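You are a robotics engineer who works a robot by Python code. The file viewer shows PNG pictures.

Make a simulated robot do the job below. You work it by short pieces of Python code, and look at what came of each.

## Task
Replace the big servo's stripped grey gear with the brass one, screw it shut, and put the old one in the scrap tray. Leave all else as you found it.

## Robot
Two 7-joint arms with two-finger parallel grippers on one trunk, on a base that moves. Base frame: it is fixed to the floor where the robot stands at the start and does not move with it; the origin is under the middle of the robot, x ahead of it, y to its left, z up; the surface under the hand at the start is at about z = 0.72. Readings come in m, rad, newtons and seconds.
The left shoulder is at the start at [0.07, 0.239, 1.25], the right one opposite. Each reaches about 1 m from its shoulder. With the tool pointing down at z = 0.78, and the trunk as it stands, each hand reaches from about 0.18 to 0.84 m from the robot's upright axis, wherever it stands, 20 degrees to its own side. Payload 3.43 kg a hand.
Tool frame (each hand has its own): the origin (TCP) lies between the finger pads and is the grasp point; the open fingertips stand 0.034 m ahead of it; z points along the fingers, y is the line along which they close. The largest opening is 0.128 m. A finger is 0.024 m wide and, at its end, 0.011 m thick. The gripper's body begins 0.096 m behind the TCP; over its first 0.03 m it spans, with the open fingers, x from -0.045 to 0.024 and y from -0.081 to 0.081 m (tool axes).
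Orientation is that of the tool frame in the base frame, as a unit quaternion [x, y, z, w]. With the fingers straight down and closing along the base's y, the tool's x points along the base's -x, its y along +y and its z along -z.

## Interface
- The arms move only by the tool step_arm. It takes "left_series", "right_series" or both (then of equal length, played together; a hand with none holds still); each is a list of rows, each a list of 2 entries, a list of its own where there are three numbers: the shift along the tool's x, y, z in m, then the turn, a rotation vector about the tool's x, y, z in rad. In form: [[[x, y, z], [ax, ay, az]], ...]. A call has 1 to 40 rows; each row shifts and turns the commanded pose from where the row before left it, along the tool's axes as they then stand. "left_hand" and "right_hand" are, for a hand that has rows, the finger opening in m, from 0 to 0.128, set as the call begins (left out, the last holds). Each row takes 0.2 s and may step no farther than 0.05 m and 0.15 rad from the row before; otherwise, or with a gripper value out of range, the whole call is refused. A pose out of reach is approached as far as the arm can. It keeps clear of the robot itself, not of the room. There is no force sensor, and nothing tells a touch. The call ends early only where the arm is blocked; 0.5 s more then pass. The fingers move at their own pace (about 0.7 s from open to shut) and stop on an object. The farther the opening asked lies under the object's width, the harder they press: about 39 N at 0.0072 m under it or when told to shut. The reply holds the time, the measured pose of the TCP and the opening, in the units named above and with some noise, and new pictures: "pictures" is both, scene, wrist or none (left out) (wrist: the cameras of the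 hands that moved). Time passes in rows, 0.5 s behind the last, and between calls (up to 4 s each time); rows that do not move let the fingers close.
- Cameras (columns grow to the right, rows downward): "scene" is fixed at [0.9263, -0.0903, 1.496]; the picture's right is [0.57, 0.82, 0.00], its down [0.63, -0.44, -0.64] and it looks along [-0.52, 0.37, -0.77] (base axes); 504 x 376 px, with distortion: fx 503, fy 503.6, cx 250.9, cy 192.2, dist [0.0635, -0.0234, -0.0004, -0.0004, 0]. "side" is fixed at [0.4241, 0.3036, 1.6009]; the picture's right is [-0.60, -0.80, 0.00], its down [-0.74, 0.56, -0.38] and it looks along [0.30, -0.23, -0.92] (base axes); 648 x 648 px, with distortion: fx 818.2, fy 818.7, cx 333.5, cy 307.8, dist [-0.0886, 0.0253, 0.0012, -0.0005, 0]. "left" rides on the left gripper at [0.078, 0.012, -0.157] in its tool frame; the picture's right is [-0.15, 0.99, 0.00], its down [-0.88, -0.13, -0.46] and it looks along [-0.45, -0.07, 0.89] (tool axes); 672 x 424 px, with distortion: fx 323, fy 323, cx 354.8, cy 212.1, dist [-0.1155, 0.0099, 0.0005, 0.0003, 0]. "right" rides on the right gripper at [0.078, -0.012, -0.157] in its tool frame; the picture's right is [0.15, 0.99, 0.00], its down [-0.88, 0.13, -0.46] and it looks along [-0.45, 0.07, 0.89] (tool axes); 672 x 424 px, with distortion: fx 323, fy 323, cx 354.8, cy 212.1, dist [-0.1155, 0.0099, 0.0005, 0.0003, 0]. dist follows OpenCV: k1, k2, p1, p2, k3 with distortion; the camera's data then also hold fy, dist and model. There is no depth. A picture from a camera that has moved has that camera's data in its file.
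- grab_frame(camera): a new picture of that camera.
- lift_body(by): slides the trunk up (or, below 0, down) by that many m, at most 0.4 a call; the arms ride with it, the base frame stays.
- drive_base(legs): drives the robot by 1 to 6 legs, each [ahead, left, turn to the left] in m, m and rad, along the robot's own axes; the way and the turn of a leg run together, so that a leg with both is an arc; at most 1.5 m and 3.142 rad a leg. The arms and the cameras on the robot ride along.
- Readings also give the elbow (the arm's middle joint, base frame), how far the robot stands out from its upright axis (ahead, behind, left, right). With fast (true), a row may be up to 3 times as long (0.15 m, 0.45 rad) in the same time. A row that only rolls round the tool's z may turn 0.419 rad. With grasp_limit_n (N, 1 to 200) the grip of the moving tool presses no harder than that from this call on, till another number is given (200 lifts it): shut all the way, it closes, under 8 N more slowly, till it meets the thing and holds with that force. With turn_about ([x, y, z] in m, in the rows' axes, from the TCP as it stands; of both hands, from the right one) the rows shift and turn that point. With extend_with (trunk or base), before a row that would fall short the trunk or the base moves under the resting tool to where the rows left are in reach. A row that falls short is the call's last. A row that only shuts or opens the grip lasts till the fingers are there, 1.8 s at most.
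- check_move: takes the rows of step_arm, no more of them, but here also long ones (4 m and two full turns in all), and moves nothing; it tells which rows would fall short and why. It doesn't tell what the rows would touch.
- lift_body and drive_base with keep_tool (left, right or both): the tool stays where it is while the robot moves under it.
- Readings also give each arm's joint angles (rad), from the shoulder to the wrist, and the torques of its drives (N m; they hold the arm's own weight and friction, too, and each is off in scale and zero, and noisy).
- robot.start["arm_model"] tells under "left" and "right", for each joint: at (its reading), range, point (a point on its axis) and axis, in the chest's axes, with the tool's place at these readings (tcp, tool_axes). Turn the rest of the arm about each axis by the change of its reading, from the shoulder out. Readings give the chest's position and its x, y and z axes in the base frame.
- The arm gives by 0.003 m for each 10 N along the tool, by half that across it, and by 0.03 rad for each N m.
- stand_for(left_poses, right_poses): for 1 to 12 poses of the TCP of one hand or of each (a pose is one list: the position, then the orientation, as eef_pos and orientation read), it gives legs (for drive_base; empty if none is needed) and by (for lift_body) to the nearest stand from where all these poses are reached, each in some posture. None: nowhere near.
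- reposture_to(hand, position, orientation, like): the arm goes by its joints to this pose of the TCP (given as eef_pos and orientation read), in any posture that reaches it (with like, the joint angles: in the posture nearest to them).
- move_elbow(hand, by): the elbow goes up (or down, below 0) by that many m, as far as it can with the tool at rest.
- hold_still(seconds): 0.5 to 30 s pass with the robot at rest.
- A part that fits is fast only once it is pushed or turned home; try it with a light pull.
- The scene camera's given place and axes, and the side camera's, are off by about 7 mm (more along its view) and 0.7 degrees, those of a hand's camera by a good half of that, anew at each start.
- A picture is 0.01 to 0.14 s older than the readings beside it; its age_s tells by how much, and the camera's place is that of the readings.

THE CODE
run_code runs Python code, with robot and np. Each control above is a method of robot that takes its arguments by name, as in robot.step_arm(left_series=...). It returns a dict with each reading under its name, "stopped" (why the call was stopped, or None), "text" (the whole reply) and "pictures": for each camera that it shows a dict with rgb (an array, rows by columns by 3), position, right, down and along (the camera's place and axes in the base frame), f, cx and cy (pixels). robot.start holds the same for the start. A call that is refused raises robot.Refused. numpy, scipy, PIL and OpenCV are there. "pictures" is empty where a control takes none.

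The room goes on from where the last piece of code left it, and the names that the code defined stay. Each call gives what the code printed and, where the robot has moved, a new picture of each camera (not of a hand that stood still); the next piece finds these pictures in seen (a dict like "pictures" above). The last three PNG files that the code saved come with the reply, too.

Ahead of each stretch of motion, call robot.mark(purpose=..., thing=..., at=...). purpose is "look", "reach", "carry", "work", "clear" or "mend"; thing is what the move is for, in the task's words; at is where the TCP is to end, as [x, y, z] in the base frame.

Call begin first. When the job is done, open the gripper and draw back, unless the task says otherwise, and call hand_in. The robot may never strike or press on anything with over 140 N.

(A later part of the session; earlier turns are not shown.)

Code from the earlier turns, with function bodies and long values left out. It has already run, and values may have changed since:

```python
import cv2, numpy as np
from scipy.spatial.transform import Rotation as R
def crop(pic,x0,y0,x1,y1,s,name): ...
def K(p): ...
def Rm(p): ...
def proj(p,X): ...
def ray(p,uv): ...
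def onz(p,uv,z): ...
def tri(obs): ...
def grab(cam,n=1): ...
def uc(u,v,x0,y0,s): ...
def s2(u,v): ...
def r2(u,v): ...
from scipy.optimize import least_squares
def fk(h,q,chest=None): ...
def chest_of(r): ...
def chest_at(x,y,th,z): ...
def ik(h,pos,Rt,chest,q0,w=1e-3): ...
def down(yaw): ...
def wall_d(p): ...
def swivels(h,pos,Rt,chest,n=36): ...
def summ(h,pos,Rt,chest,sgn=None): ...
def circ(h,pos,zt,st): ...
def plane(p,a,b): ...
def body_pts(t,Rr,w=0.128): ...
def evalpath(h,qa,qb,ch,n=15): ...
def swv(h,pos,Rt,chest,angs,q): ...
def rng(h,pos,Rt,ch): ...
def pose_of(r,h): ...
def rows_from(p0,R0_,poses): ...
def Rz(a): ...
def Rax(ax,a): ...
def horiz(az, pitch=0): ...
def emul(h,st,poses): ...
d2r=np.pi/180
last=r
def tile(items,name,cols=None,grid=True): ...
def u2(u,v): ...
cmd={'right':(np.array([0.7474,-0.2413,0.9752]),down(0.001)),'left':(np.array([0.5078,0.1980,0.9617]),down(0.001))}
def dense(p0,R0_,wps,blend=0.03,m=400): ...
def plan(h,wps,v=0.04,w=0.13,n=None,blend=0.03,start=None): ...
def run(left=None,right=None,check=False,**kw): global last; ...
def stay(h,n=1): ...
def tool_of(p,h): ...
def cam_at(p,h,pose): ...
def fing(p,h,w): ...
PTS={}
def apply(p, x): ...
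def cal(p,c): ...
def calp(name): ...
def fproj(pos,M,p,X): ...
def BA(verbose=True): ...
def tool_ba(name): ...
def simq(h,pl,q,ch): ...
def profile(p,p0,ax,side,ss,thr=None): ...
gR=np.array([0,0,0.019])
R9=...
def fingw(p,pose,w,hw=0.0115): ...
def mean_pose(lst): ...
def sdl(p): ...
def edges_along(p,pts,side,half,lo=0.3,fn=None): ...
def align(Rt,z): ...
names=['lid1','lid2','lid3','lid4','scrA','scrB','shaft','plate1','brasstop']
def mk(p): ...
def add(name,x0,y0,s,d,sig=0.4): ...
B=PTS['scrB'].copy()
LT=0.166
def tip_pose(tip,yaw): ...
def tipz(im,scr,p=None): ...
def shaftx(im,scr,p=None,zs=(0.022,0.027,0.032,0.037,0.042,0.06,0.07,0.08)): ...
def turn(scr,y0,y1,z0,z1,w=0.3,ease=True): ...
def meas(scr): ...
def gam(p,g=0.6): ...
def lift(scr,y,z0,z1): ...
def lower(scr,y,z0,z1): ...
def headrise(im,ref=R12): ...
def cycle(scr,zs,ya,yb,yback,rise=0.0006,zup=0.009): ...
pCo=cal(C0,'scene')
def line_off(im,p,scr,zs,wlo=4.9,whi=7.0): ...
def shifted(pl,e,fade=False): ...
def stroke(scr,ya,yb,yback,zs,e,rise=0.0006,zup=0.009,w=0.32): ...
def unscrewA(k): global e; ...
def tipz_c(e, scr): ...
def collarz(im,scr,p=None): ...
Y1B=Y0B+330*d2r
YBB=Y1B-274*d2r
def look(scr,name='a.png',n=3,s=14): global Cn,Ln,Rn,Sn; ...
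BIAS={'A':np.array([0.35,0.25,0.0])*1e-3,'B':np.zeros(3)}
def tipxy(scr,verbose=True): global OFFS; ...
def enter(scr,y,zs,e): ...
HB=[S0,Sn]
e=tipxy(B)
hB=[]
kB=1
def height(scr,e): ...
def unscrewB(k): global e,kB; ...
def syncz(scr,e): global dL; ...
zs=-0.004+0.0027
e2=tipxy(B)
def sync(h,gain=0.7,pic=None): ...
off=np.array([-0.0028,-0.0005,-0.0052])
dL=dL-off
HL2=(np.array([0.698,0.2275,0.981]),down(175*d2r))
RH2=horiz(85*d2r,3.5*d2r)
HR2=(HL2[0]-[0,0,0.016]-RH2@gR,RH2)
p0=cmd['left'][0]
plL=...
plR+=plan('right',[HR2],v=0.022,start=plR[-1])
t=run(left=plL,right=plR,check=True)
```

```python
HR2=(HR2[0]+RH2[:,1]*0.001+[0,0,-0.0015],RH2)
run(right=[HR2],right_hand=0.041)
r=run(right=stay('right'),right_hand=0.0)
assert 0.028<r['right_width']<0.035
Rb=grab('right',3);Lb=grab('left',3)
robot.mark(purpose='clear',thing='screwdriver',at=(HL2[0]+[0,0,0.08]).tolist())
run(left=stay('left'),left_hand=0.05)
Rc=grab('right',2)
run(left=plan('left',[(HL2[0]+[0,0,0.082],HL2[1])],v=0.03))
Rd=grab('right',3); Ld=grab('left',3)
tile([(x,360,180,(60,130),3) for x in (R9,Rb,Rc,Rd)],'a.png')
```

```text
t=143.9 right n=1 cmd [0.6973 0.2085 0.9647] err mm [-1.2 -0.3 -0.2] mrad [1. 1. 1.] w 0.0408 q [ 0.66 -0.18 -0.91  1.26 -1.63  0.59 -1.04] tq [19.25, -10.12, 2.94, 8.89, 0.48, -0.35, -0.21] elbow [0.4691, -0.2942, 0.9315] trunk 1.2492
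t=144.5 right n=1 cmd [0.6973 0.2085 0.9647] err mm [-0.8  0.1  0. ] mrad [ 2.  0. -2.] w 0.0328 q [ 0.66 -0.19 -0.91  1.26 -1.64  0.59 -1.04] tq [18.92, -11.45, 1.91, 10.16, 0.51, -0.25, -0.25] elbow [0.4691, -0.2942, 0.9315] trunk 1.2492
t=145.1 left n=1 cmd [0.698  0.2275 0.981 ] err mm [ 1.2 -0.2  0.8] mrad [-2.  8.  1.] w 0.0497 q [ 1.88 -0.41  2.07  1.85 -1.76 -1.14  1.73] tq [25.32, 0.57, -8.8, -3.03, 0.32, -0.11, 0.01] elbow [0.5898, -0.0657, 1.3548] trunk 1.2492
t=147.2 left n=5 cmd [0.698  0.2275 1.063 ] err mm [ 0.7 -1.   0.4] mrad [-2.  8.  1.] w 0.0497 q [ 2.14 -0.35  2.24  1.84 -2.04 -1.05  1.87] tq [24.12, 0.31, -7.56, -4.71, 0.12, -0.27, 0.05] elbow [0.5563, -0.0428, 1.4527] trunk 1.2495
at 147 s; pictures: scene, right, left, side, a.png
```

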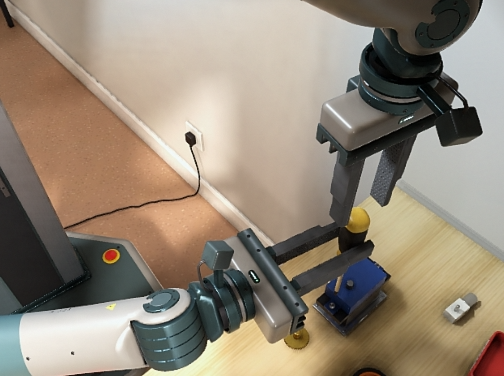

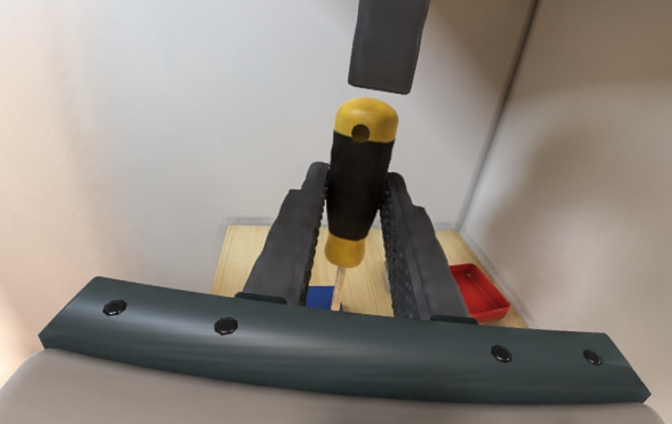

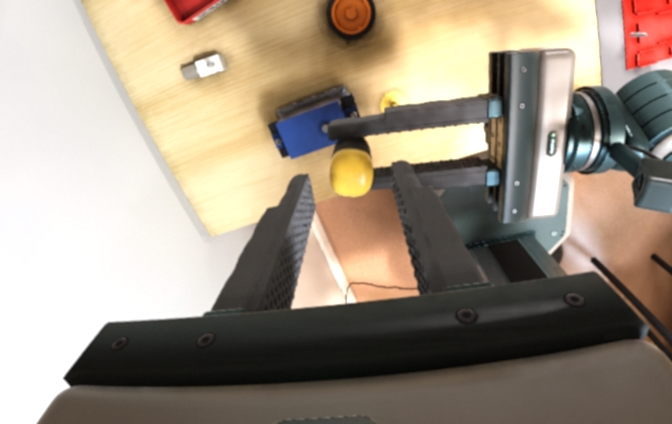

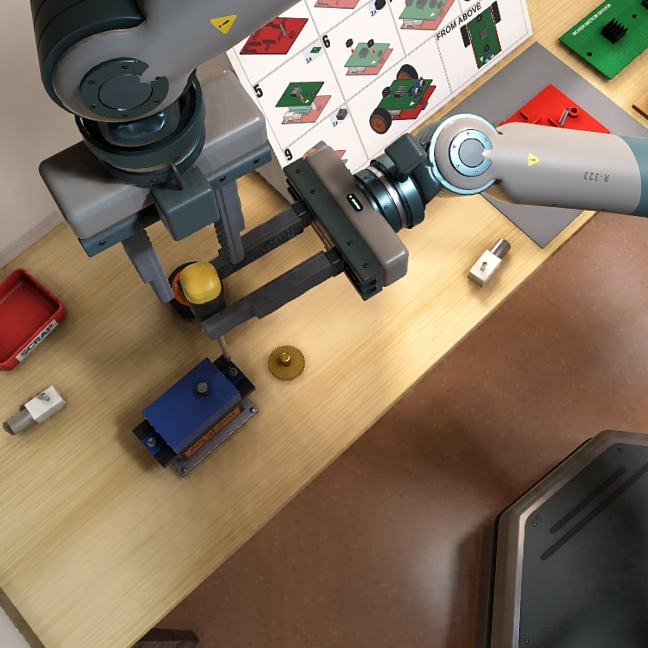

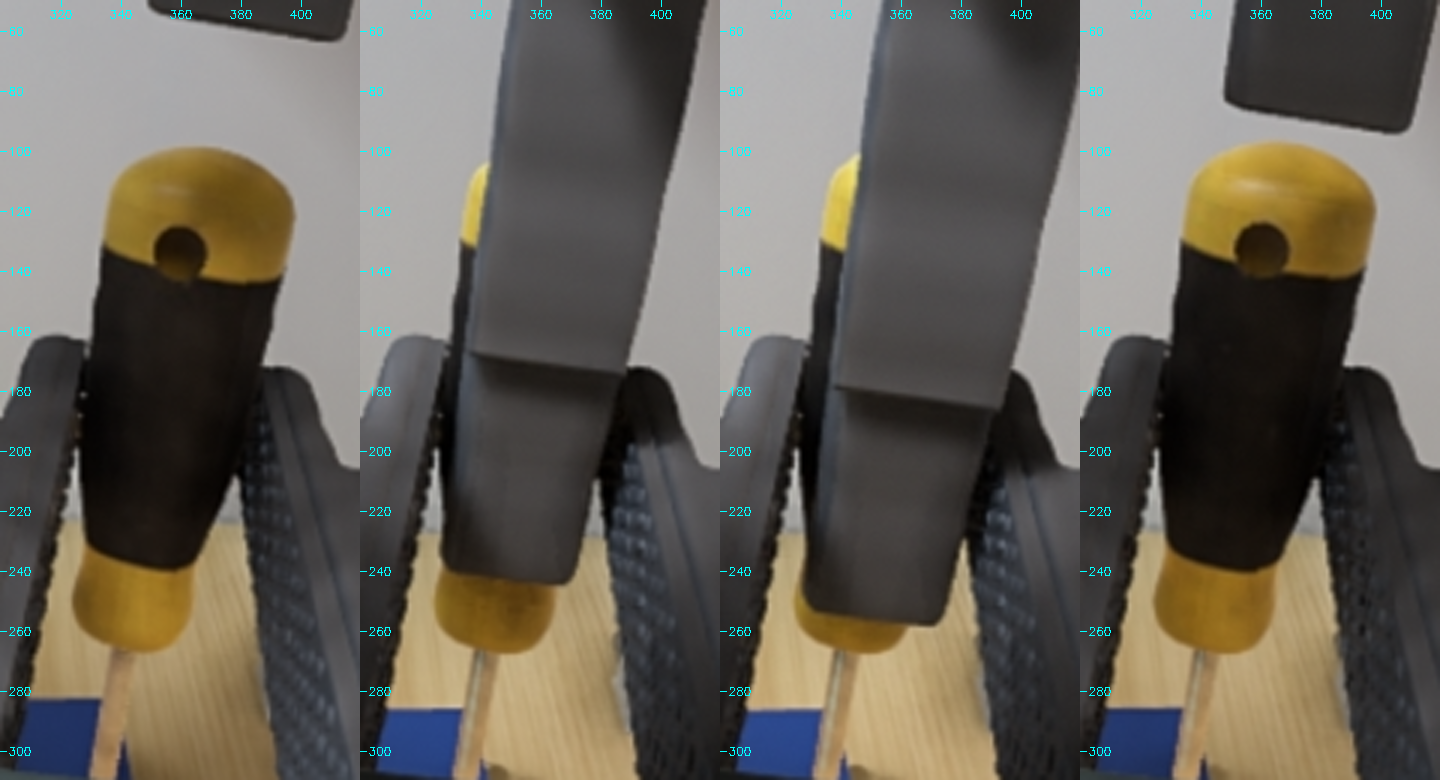

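```python
sync('left',pic=Ld)
HL2=(cmd['left'][0]-[0,0,0.082],cmd['left'][1])
lidc=np.mean([PTS['lid%d'%i] for i in (1,2,3,4)],0); u_=(PTS['lid4']+PTS['lid3']-PTS['lid1']-PTS['lid2']); u2_=PTS['scrB']-PTS['scrA']
print(lidc,np.degrees(np.arctan2(u_[1],u_[0])),np.degrees(np.arctan2(u2_[1],u2_[0])))
yawP=96*d2r
RP=horiz(105*d2r,3.5*d2r); PARK=(np.array([0.60,0.06,0.915])-RP@gR,RP)
plR=plan('right',[(HR2[0]+[-0.03,-0.08,0],horiz(93*d2r,3.5*d2r)),PARK],v=0.03,blend=0.04)
hov=(np.array([lidc[0],lidc[1],0.86]),down(yawP))
plL=stay('left',2)+plan('left',[(np.array([lidc[0],lidc[1],1.0]),down(140*d2r)),hov],v=0.035,blend=0.04)
print(len(plR),len(plL)); t=run(left=plL,right=plR,check=True); print(t)
if 'every row' in t:
    robot.mark(purpose='reach',thing='servo lid',at=[lidc[0],lidc[1],0.8085])
    run(left=plL,right=plR,left_hand=0.08)
    Re=grab('right',4);Le=grab('left',4)
    tile([(Le,355,150,(130,130),4,[proj(cal(Le,'left'),PTS[n])[0] for n in names])],'a.png')
```

```text
sync left [ 0.5 -0.8 -0.5] [-1.  7.  1.]
[0.6903 0.2817 0.7952] 96.04696589835983 95.82211184108287
9 15
every row is in reach
t=150.8 left n=15 cmd [0.6903 0.2817 0.86  ] err mm [1.1 0.2 2.3] mrad [ 3. -3.  3.] w 0.0801 q [ 1.78 -0.17  2.31  1.73 -1.7  -0.85  0.24] tq [25.79, -0.28, -7.13, -2.41, 0.11, -0.19, 0.03] elbow [0.6193, 0.0322, 1.3185] trunk 1.2515
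t=150.8 right n=15 cmd [0.6049 0.0417 0.9162] err mm [-1.3 -0.6  0.9] mrad [-1. -2.  1.] w 0.0328 q [ 0.52  0.13 -0.86  1.53 -1.3   1.   -1.28] tq [18.89, -5.74, 4.26, 8.38, 1.0, -0.16, -0.31] elbow [0.434, -0.43, 0.8919] trunk 1.2515
at 151 s; pictures: scene, right, left, side, a.png
```

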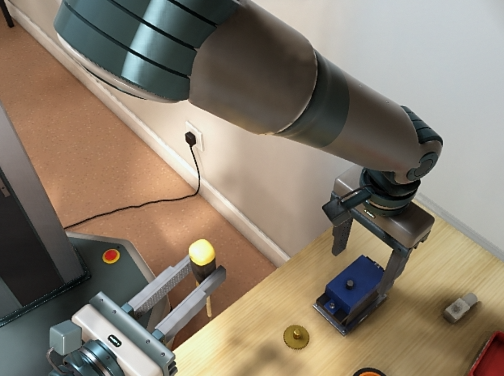

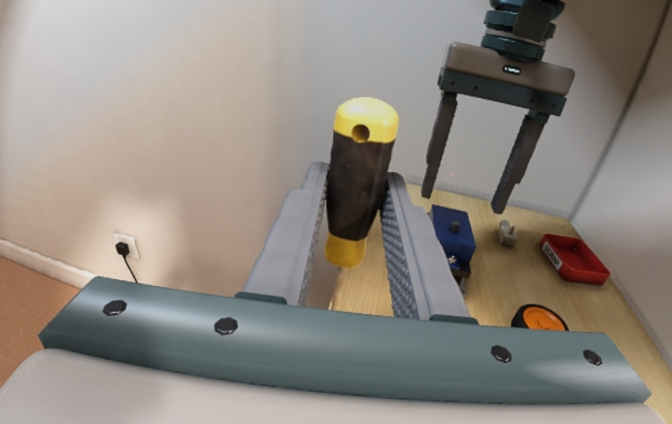

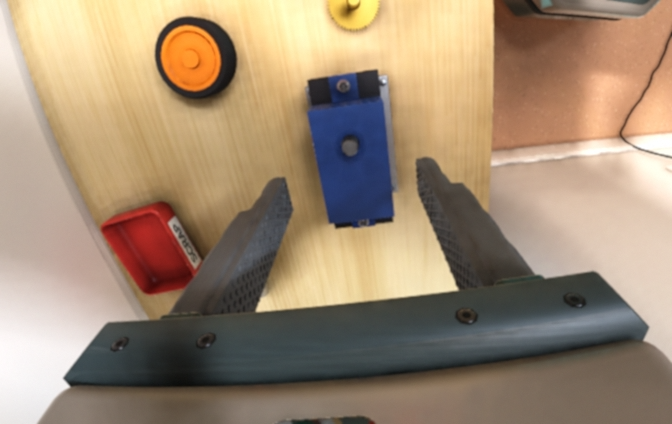

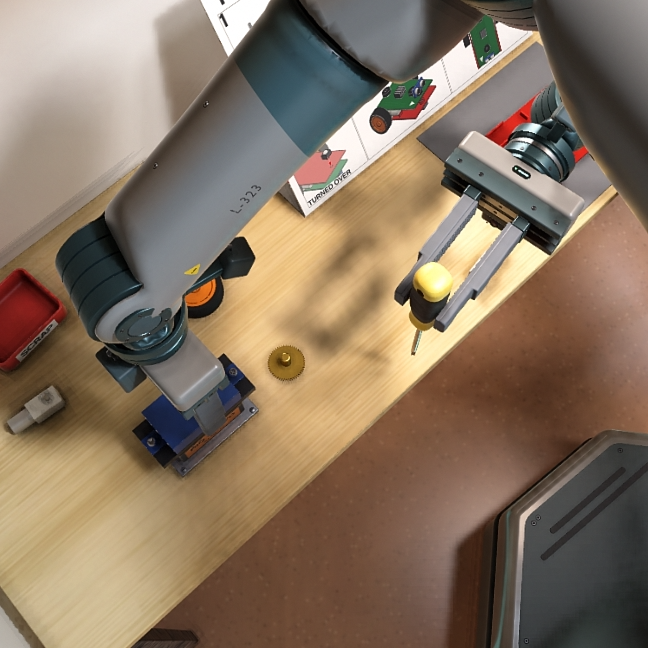

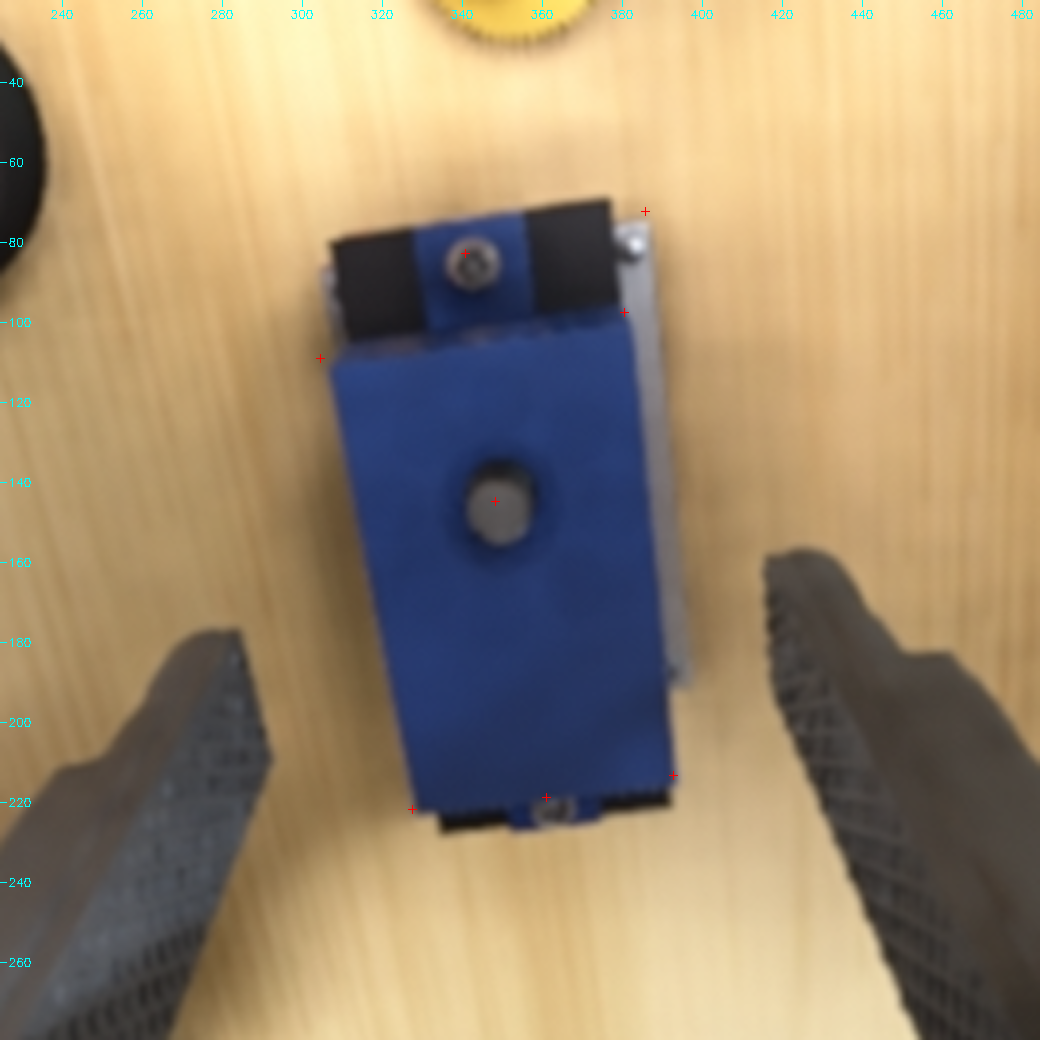

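```python
def locate(pic,h,obs,sig=0.5,prior=None):
    """tool pose from image points of known 3D points, held near the readings"""
    T0=prior or mean_pose([tool_of(pic,h),pose_of(last,h)])
    def mkT(x): return (T0[0]+x[:3],R.from_rotvec(x[3:]).as_matrix()@T0[1])
    def f(x):
        p=cal(cam_at(pic,h,mkT(x)),h)
        return np.r_[(proj(p,[o[0] for o in obs])-np.array([o[1] for o in obs])).ravel()/sig,x[:3]/0.0015,x[3:]/0.0025]
    s=least_squares(f,np.zeros(6),x_scale=1e-3); T=mkT(s.x)
    print('  located',np.round(T[0],4),'vs cmd mm',np.round((T[0]-cmd[h][0])*1000,1),'mrad',np.round(R.from_matrix(T[1]@cmd[h][1].T).as_rotvec()*1000),'rms px',round(float(np.sqrt((s.fun[:-6]**2).mean())*sig),2))
    return T
d=dict(lid2=(331,366),lid1=(632,324),lid3=(413,812),lid4=(676,783),shaft=(499,511),fl1=(611,198),fl2=(329,240))
T=locate(Le,'left',[(PTS[k],uc(*v,225,20,4)) for k,v in d.items()]); cmd['left']=T
G_LID=(np.array([lidc[0],lidc[1],0.8088]),down(yawP))
run(left=plan('left',[G_LID],v=0.02),left_hand=0.066)
Lf=grab('left',3)
r=run(left=stay('left'),left_hand=0.0,grasp_limit_n=25)
Lg=grab('left',4); Rg=grab('right',3)
tile([(x,355,160,(80,120),4) for x in (Lf,Lg)],'a.png')
```

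```text
located [0.6906 0.2818 0.8626] vs cmd mm [0.3 0.1 2.6] mrad [ 2. -3.  7.] rms px 0.44
t=152.4 left n=5 cmd [0.6903 0.2817 0.8088] err mm [-0.3 -0.1 -1.9] mrad [-1.  1. -6.] w 0.066 q [ 1.66 -0.17  2.3   1.67 -1.61 -0.86  0.21] tq [25.81, -0.43, -6.91, -1.8, 0.34, -0.09, -0.12] elbow [0.6219, 0.0339, 1.2661] trunk 1.2465
t=153.5 left n=1 cmd [0.6903 0.2817 0.8088] err mm [ 0.  -0.1 -1.8] mrad [-2.  4. -6.] w 0.0515 q [ 1.66 -0.17  2.3   1.67 -1.61 -0.86  0.22] tq [26.3, -0.71, -6.81, -1.97, 0.07, -0.24, 0.01] elbow [0.6258, 0.0304, 1.2645] trunk 1.2465
at 154 s; pictures: scene, left, side, a.png
```

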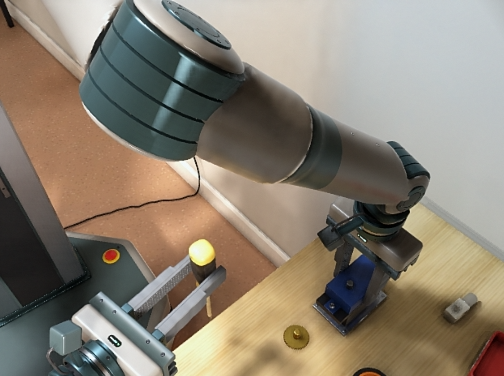

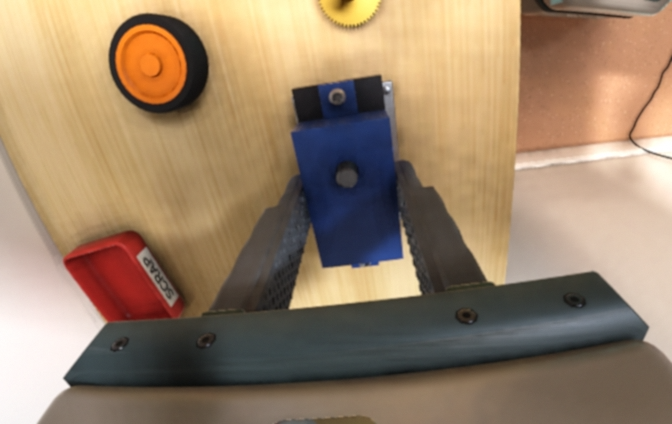

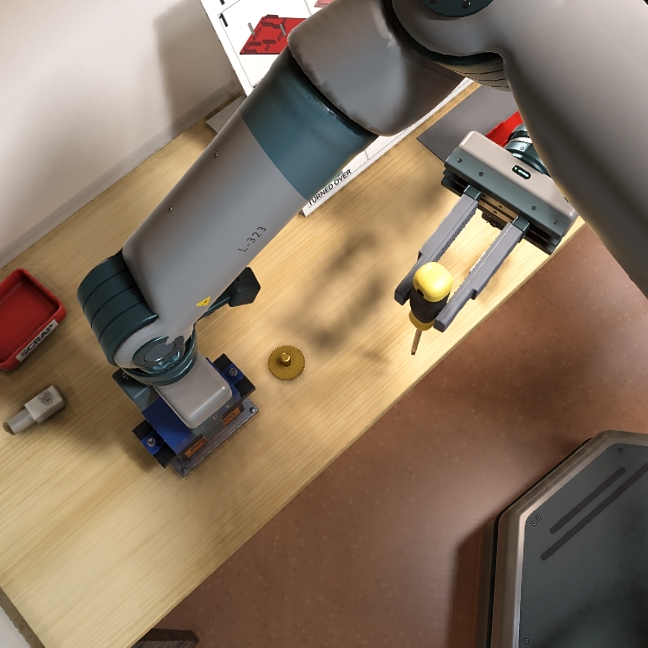

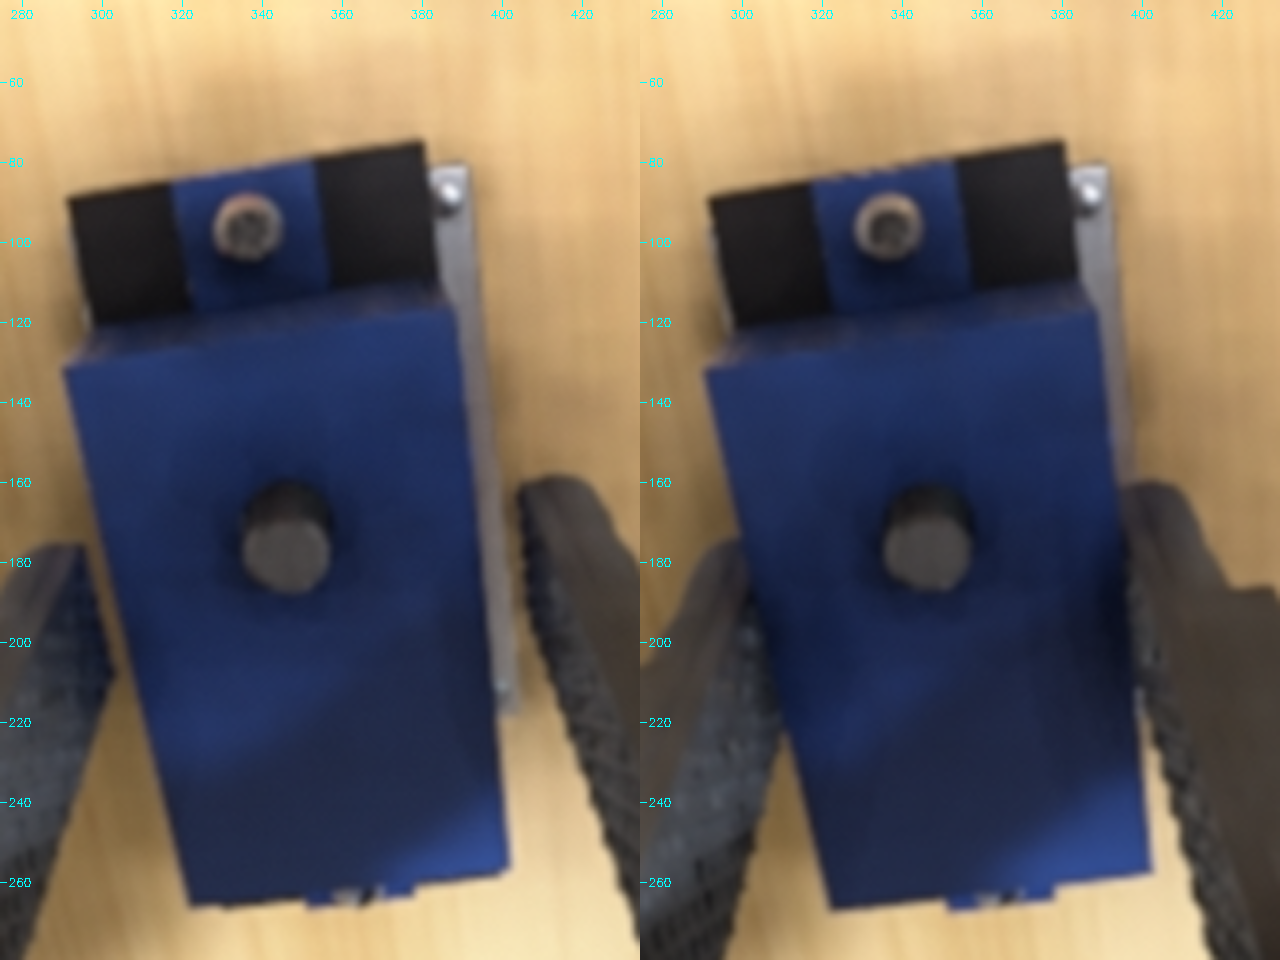

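```python
DROP=(np.array([0.6745,0.435,0.8088-0.7703+0.7215]),down(yawP))
robot.mark(purpose='carry',thing='servo lid',at=DROP[0].tolist())
run(left=[(G_LID[0]+[0,0,z],G_LID[1]) for z in (0.002,0.005,0.008,0.01)])
Lh=grab('left',4); Rh=grab('right',3); Sh=grab('side',3); Ch=grab('scene',3)
tile([(gam(x),355,160,(80,120),4) for x in (Lg,Lh)],'a.png')
tile([(gam(Rg),455,245,(45,55),6),(gam(Rh),455,245,(45,55),6),(gam(Ch),352,295,(45,55),6)],'b.png')
```

```text
t=154.7 left n=4 cmd [0.6903 0.2817 0.8188] err mm [-0.2 -0.7 -2.4] mrad [-2.  4. -6.] w 0.0515 q [ 1.68 -0.18  2.29  1.68 -1.62 -0.87  0.22] tq [27.02, -1.49, -7.29, -1.52, 0.06, -0.24, 0.0] elbow [0.6238, 0.0309, 1.2714] trunk 1.2465
at 155 s; pictures: scene, left, side, a.png, b.png
```

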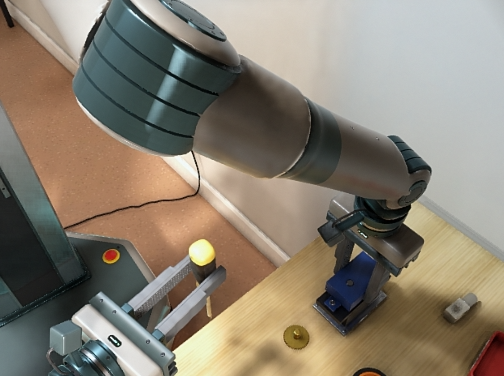

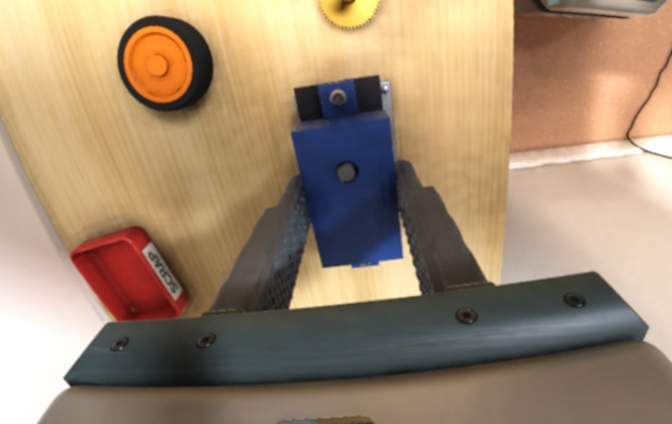

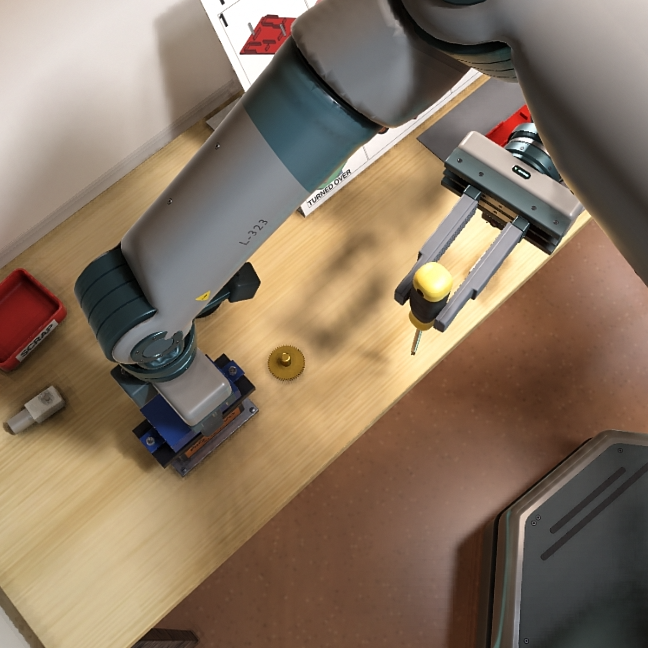

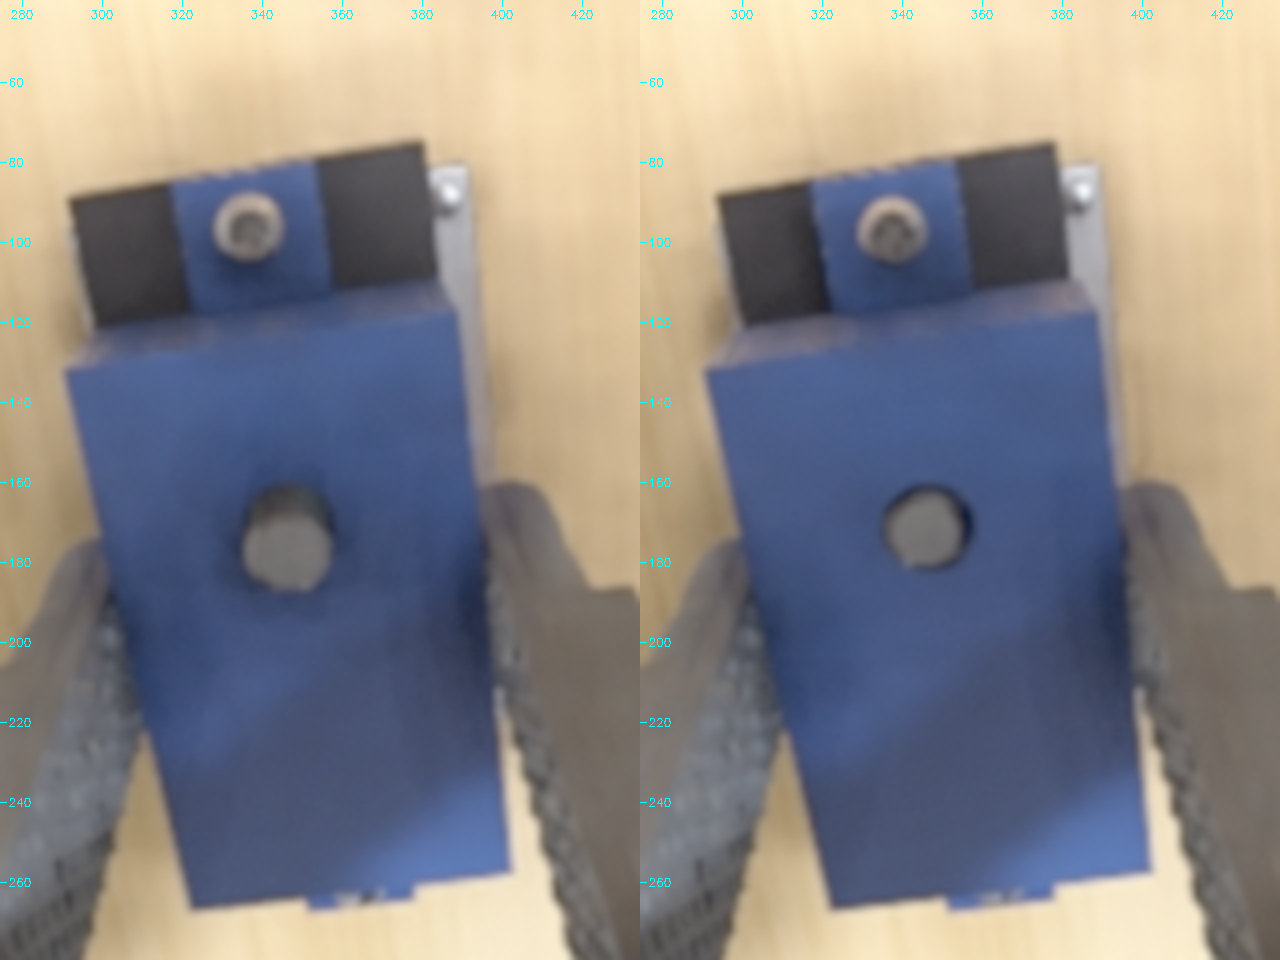

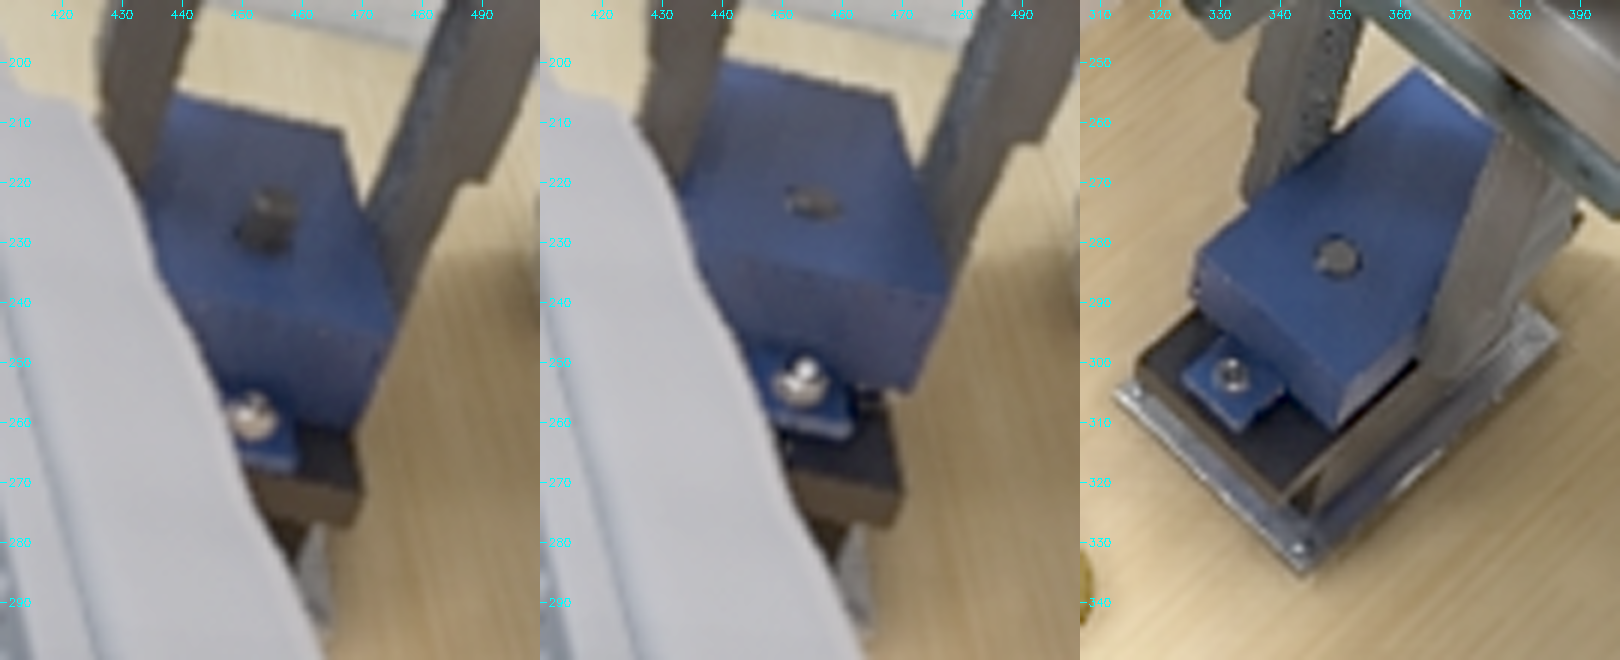

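```python
cmd['left']=(cmd['left'][0]+[0,-0.0003,-0.0015],Rax([0,1,0],0.002)@Rz(-0.004)@cmd['left'][1]); G_LID=(cmd['left'][0]-[0,0,0.01],cmd['left'][1])
DROP=(np.array([0.6745,0.435,G_LID[0][2]-0.7703+0.7215]),G_LID[1])
up=G_LID[0][2]+0.062
pl=plan('left',[(np.array([G_LID[0][0],G_LID[0][1],up]),G_LID[1]),(np.array([DROP[0][0],DROP[0][1],up]),G_LID[1]),(DROP[0]+[0,0,0.012],DROP[1])],v=0.022,blend=0.014)
print(np.round([p for p,_ in pl],3)); t=run(left=pl,check=True); print(t)
if 'every row' in t:
    run(left=pl)
    Li=grab('left',4); Ri=grab('right',4); Si=grab('side',4); Ci=grab('scene',4)
    tile([(gam(Si),197,415,(68,66),7),(gam(Ci),352,295,(48,46),10)],'a.png')
    tile([(gam(Ri),445,230,(55,60),7),(gam(Li),355,130,(110,130),3)],'b.png')
```

```text
[[0.69  0.281 0.826]
 [0.69  0.281 0.842]
 [0.69  0.283 0.863]
 [0.688 0.301 0.869]
 [0.686 0.322 0.869]
 [0.684 0.343 0.869]
 [0.682 0.364 0.869]
 [0.68  0.385 0.869]
 [0.678 0.405 0.869]
 [0.675 0.426 0.869]
 [0.674 0.435 0.852]
 [0.674 0.435 0.831]
 [0.674 0.435 0.81 ]
 [0.674 0.435 0.789]
 [0.674 0.435 0.776]
 [0.674 0.435 0.771]]
every row is in reach
t=158.4 left n=16 cmd [0.6745 0.435  0.7705] err mm [ 0.9 -0.1 -0.4] mrad [ 1. -1. -2.] w 0.0515 q [ 1.51  0.13  2.2   1.36 -1.65 -0.95  0.18] tq [26.26, -0.15, -7.34, -1.71, 0.09, -0.18, 0.0] elbow [0.6158, 0.1618, 1.2039] trunk 1.2458
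at 158 s; pictures: scene, left, side, a.png, b.png
```

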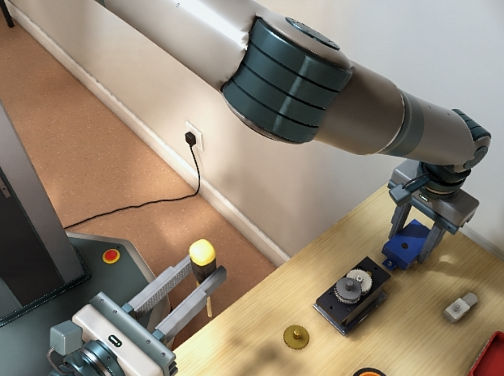

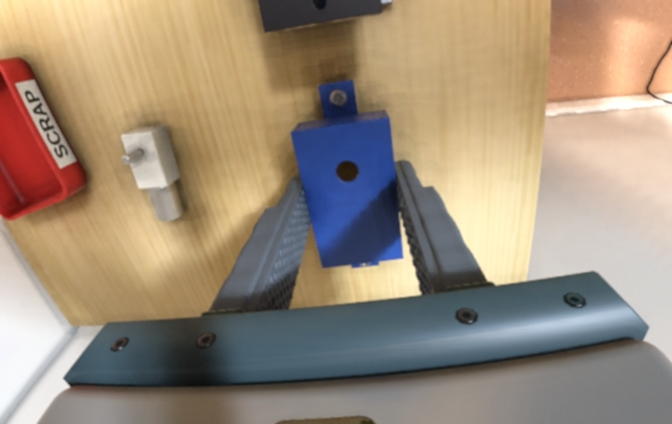

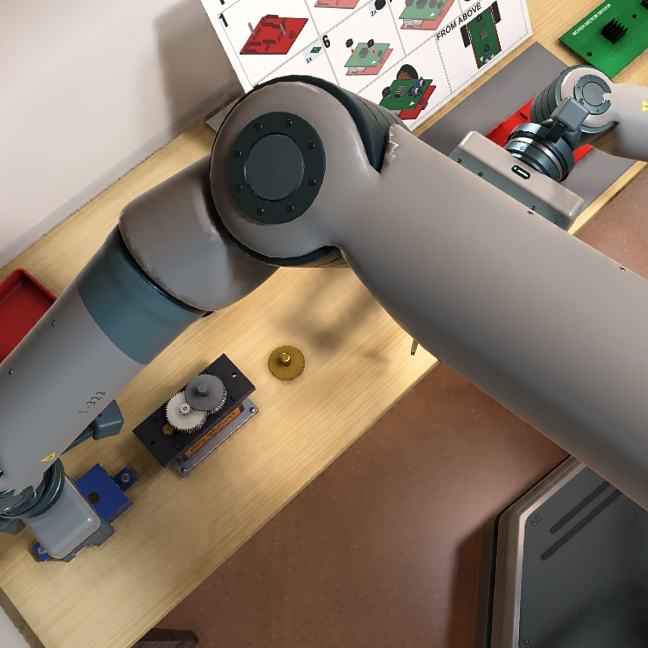

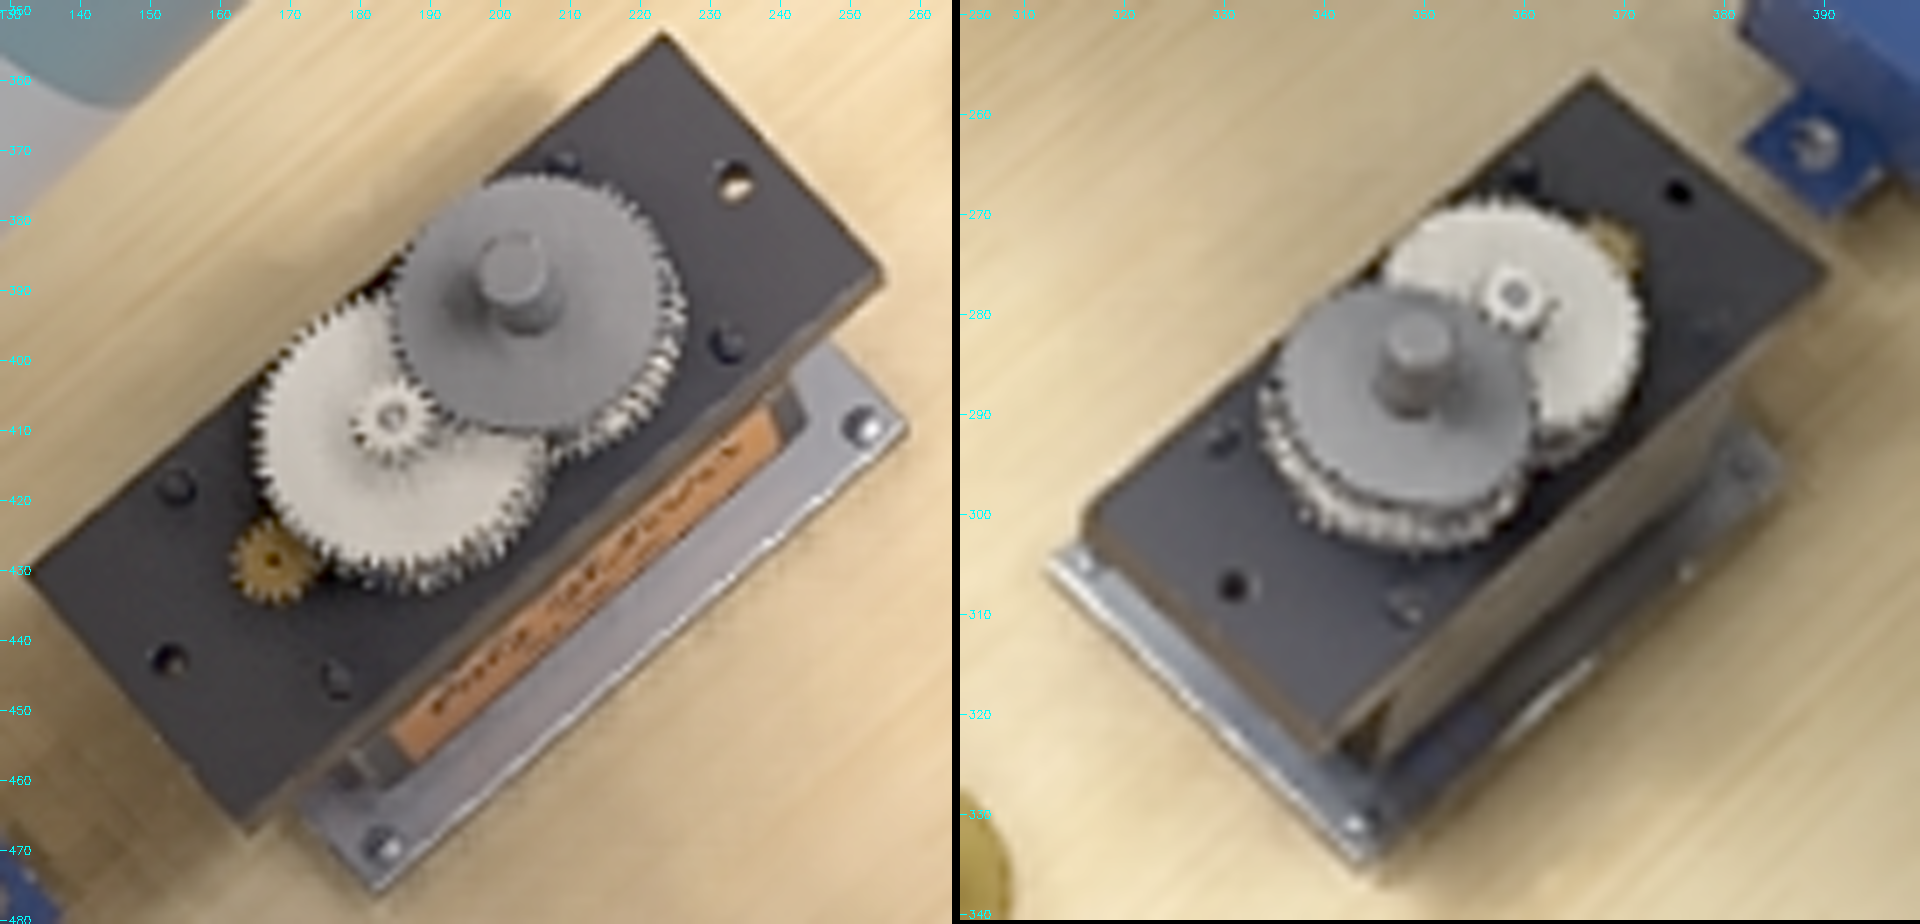

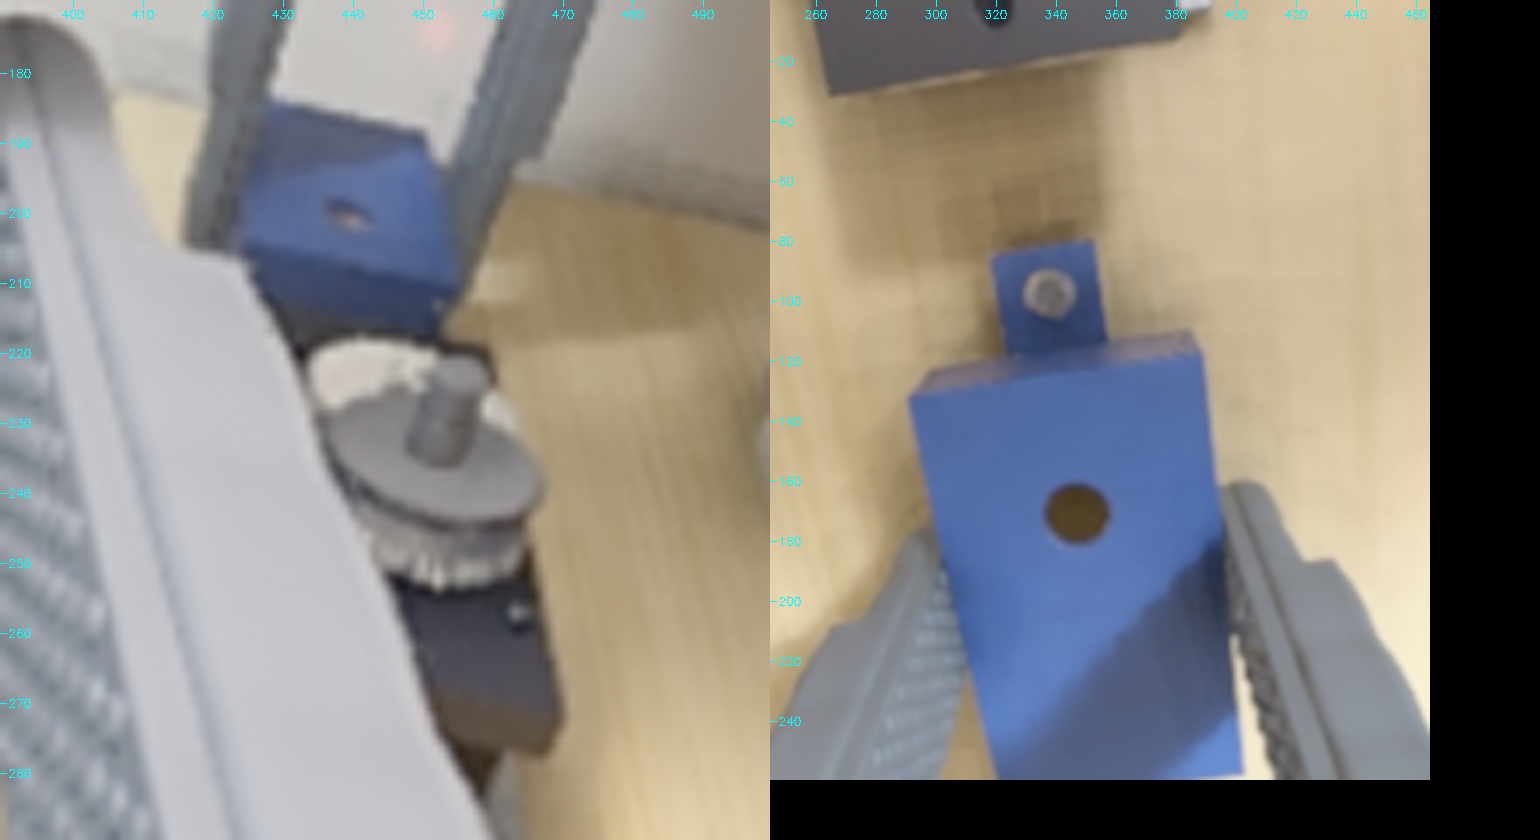

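```python
run(left=[(DROP[0]+[0,0,z],DROP[1]) for z in (0.006,0.002,0.0,-0.0008)])
Lj=grab('left',3); Cj=grab('scene',3); Sj=grab('side',3)
def shift2(a,b,box,m=8,up=8):
    """sub-pixel shift of patch box (x0,y0,x1,y1) from picture a to picture b"""
    x0,y0,x1,y1=box; f=lambda p,k:cv2.resize(np.sqrt(cv2.copyMakeBorder(p['rgb'],50,50,50,50,cv2.BORDER_REPLICATE)[y0-k+50:y1+k+50,x0-k+50:x1+k+50].astype(np.float32)),None,fx=up,fy=up,interpolation=cv2.INTER_CUBIC)
    res=cv2.matchTemplate(f(b,m),f(a,0),cv2.TM_CCOEFF_NORMED); _,mx,_,l=cv2.minMaxLoc(res); return np.array([l[0]/up-m,l[1]/up-m,round(mx,2)])
print('lid in hand',shift2(Li,Lj,(330,155,364,188)),shift2(Li,Lj,(325,86,350,110)))
print('scene',shift2(Ci,Cj,(382,255,398,272)),'per mm down',(proj(pCo,[0.68,0.38,0.722])-proj(pCo,[0.68,0.38,0.732]))/10)
tile([(gam(Cj),405,250,(35,35),10),(gam(Sj),105,495,(45,40),8),(gam(Lj),345,130,(70,70),5)],'a.png')
```

```text
t=159.4 left n=4 cmd [0.6745 0.435  0.7577] err mm [ 1.1 -1.2 -1.5] mrad [ 1.  2. -2.] w 0.0515 q [ 1.49  0.13  2.2   1.34 -1.63 -0.94  0.18] tq [25.49, 0.95, -7.17, -2.42, 0.26, -0.02, -0.06] elbow [0.6154, 0.1632, 1.1902] trunk 1.2458
lid in hand [0.   0.   0.99] [0.5   0.875 0.95 ]
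scene [-1.875  3.25   0.59 ] per mm down [[-0.1172  0.297 ]]
at 159 s; pictures: scene, left, side
```

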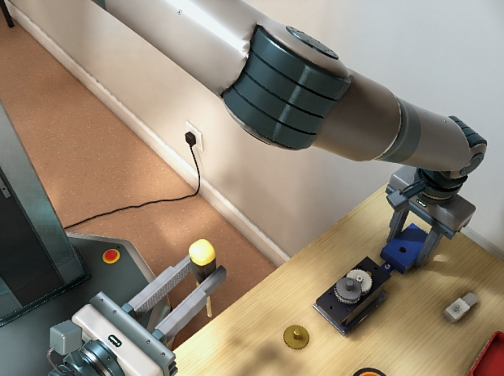

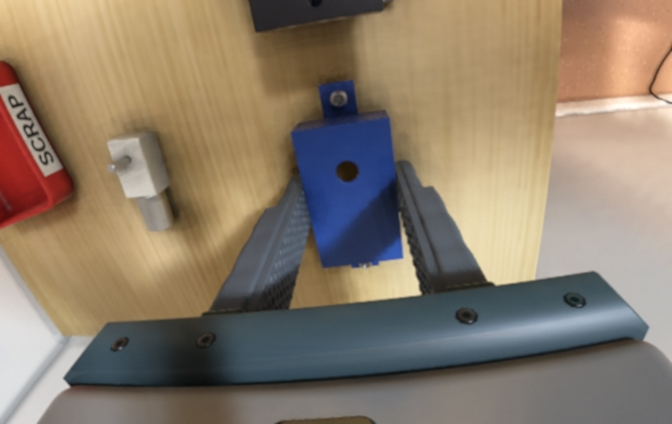

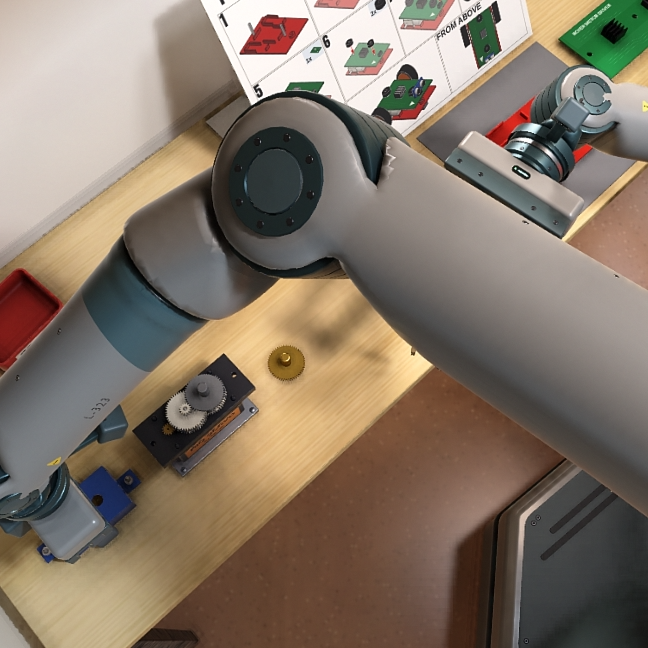

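```python
Rj=grab('right',3)
tile([(gam(Ci),405,250,(35,35),8),(gam(Cj),405,250,(35,35),8),(gam(Sj),105,495,(40,35),8),(gam(Li),345,110,(45,45),6),(gam(Lj),345,110,(45,45),6),(gam(Lj),362,255,(45,25),6)],'down.png',3)
print(tool_of(Li,'left')[0],tool_of(Lj,'left')[0],tool_of(Lg,'left')[0],tool_of(Lh,'left')[0])
```

```text
[0.6763 0.4358 0.7703] [0.6757 0.4358 0.7571] [0.6903 0.2822 0.8061] [0.6897 0.2814 0.8154]
at 159 s; pictures: down.png
```

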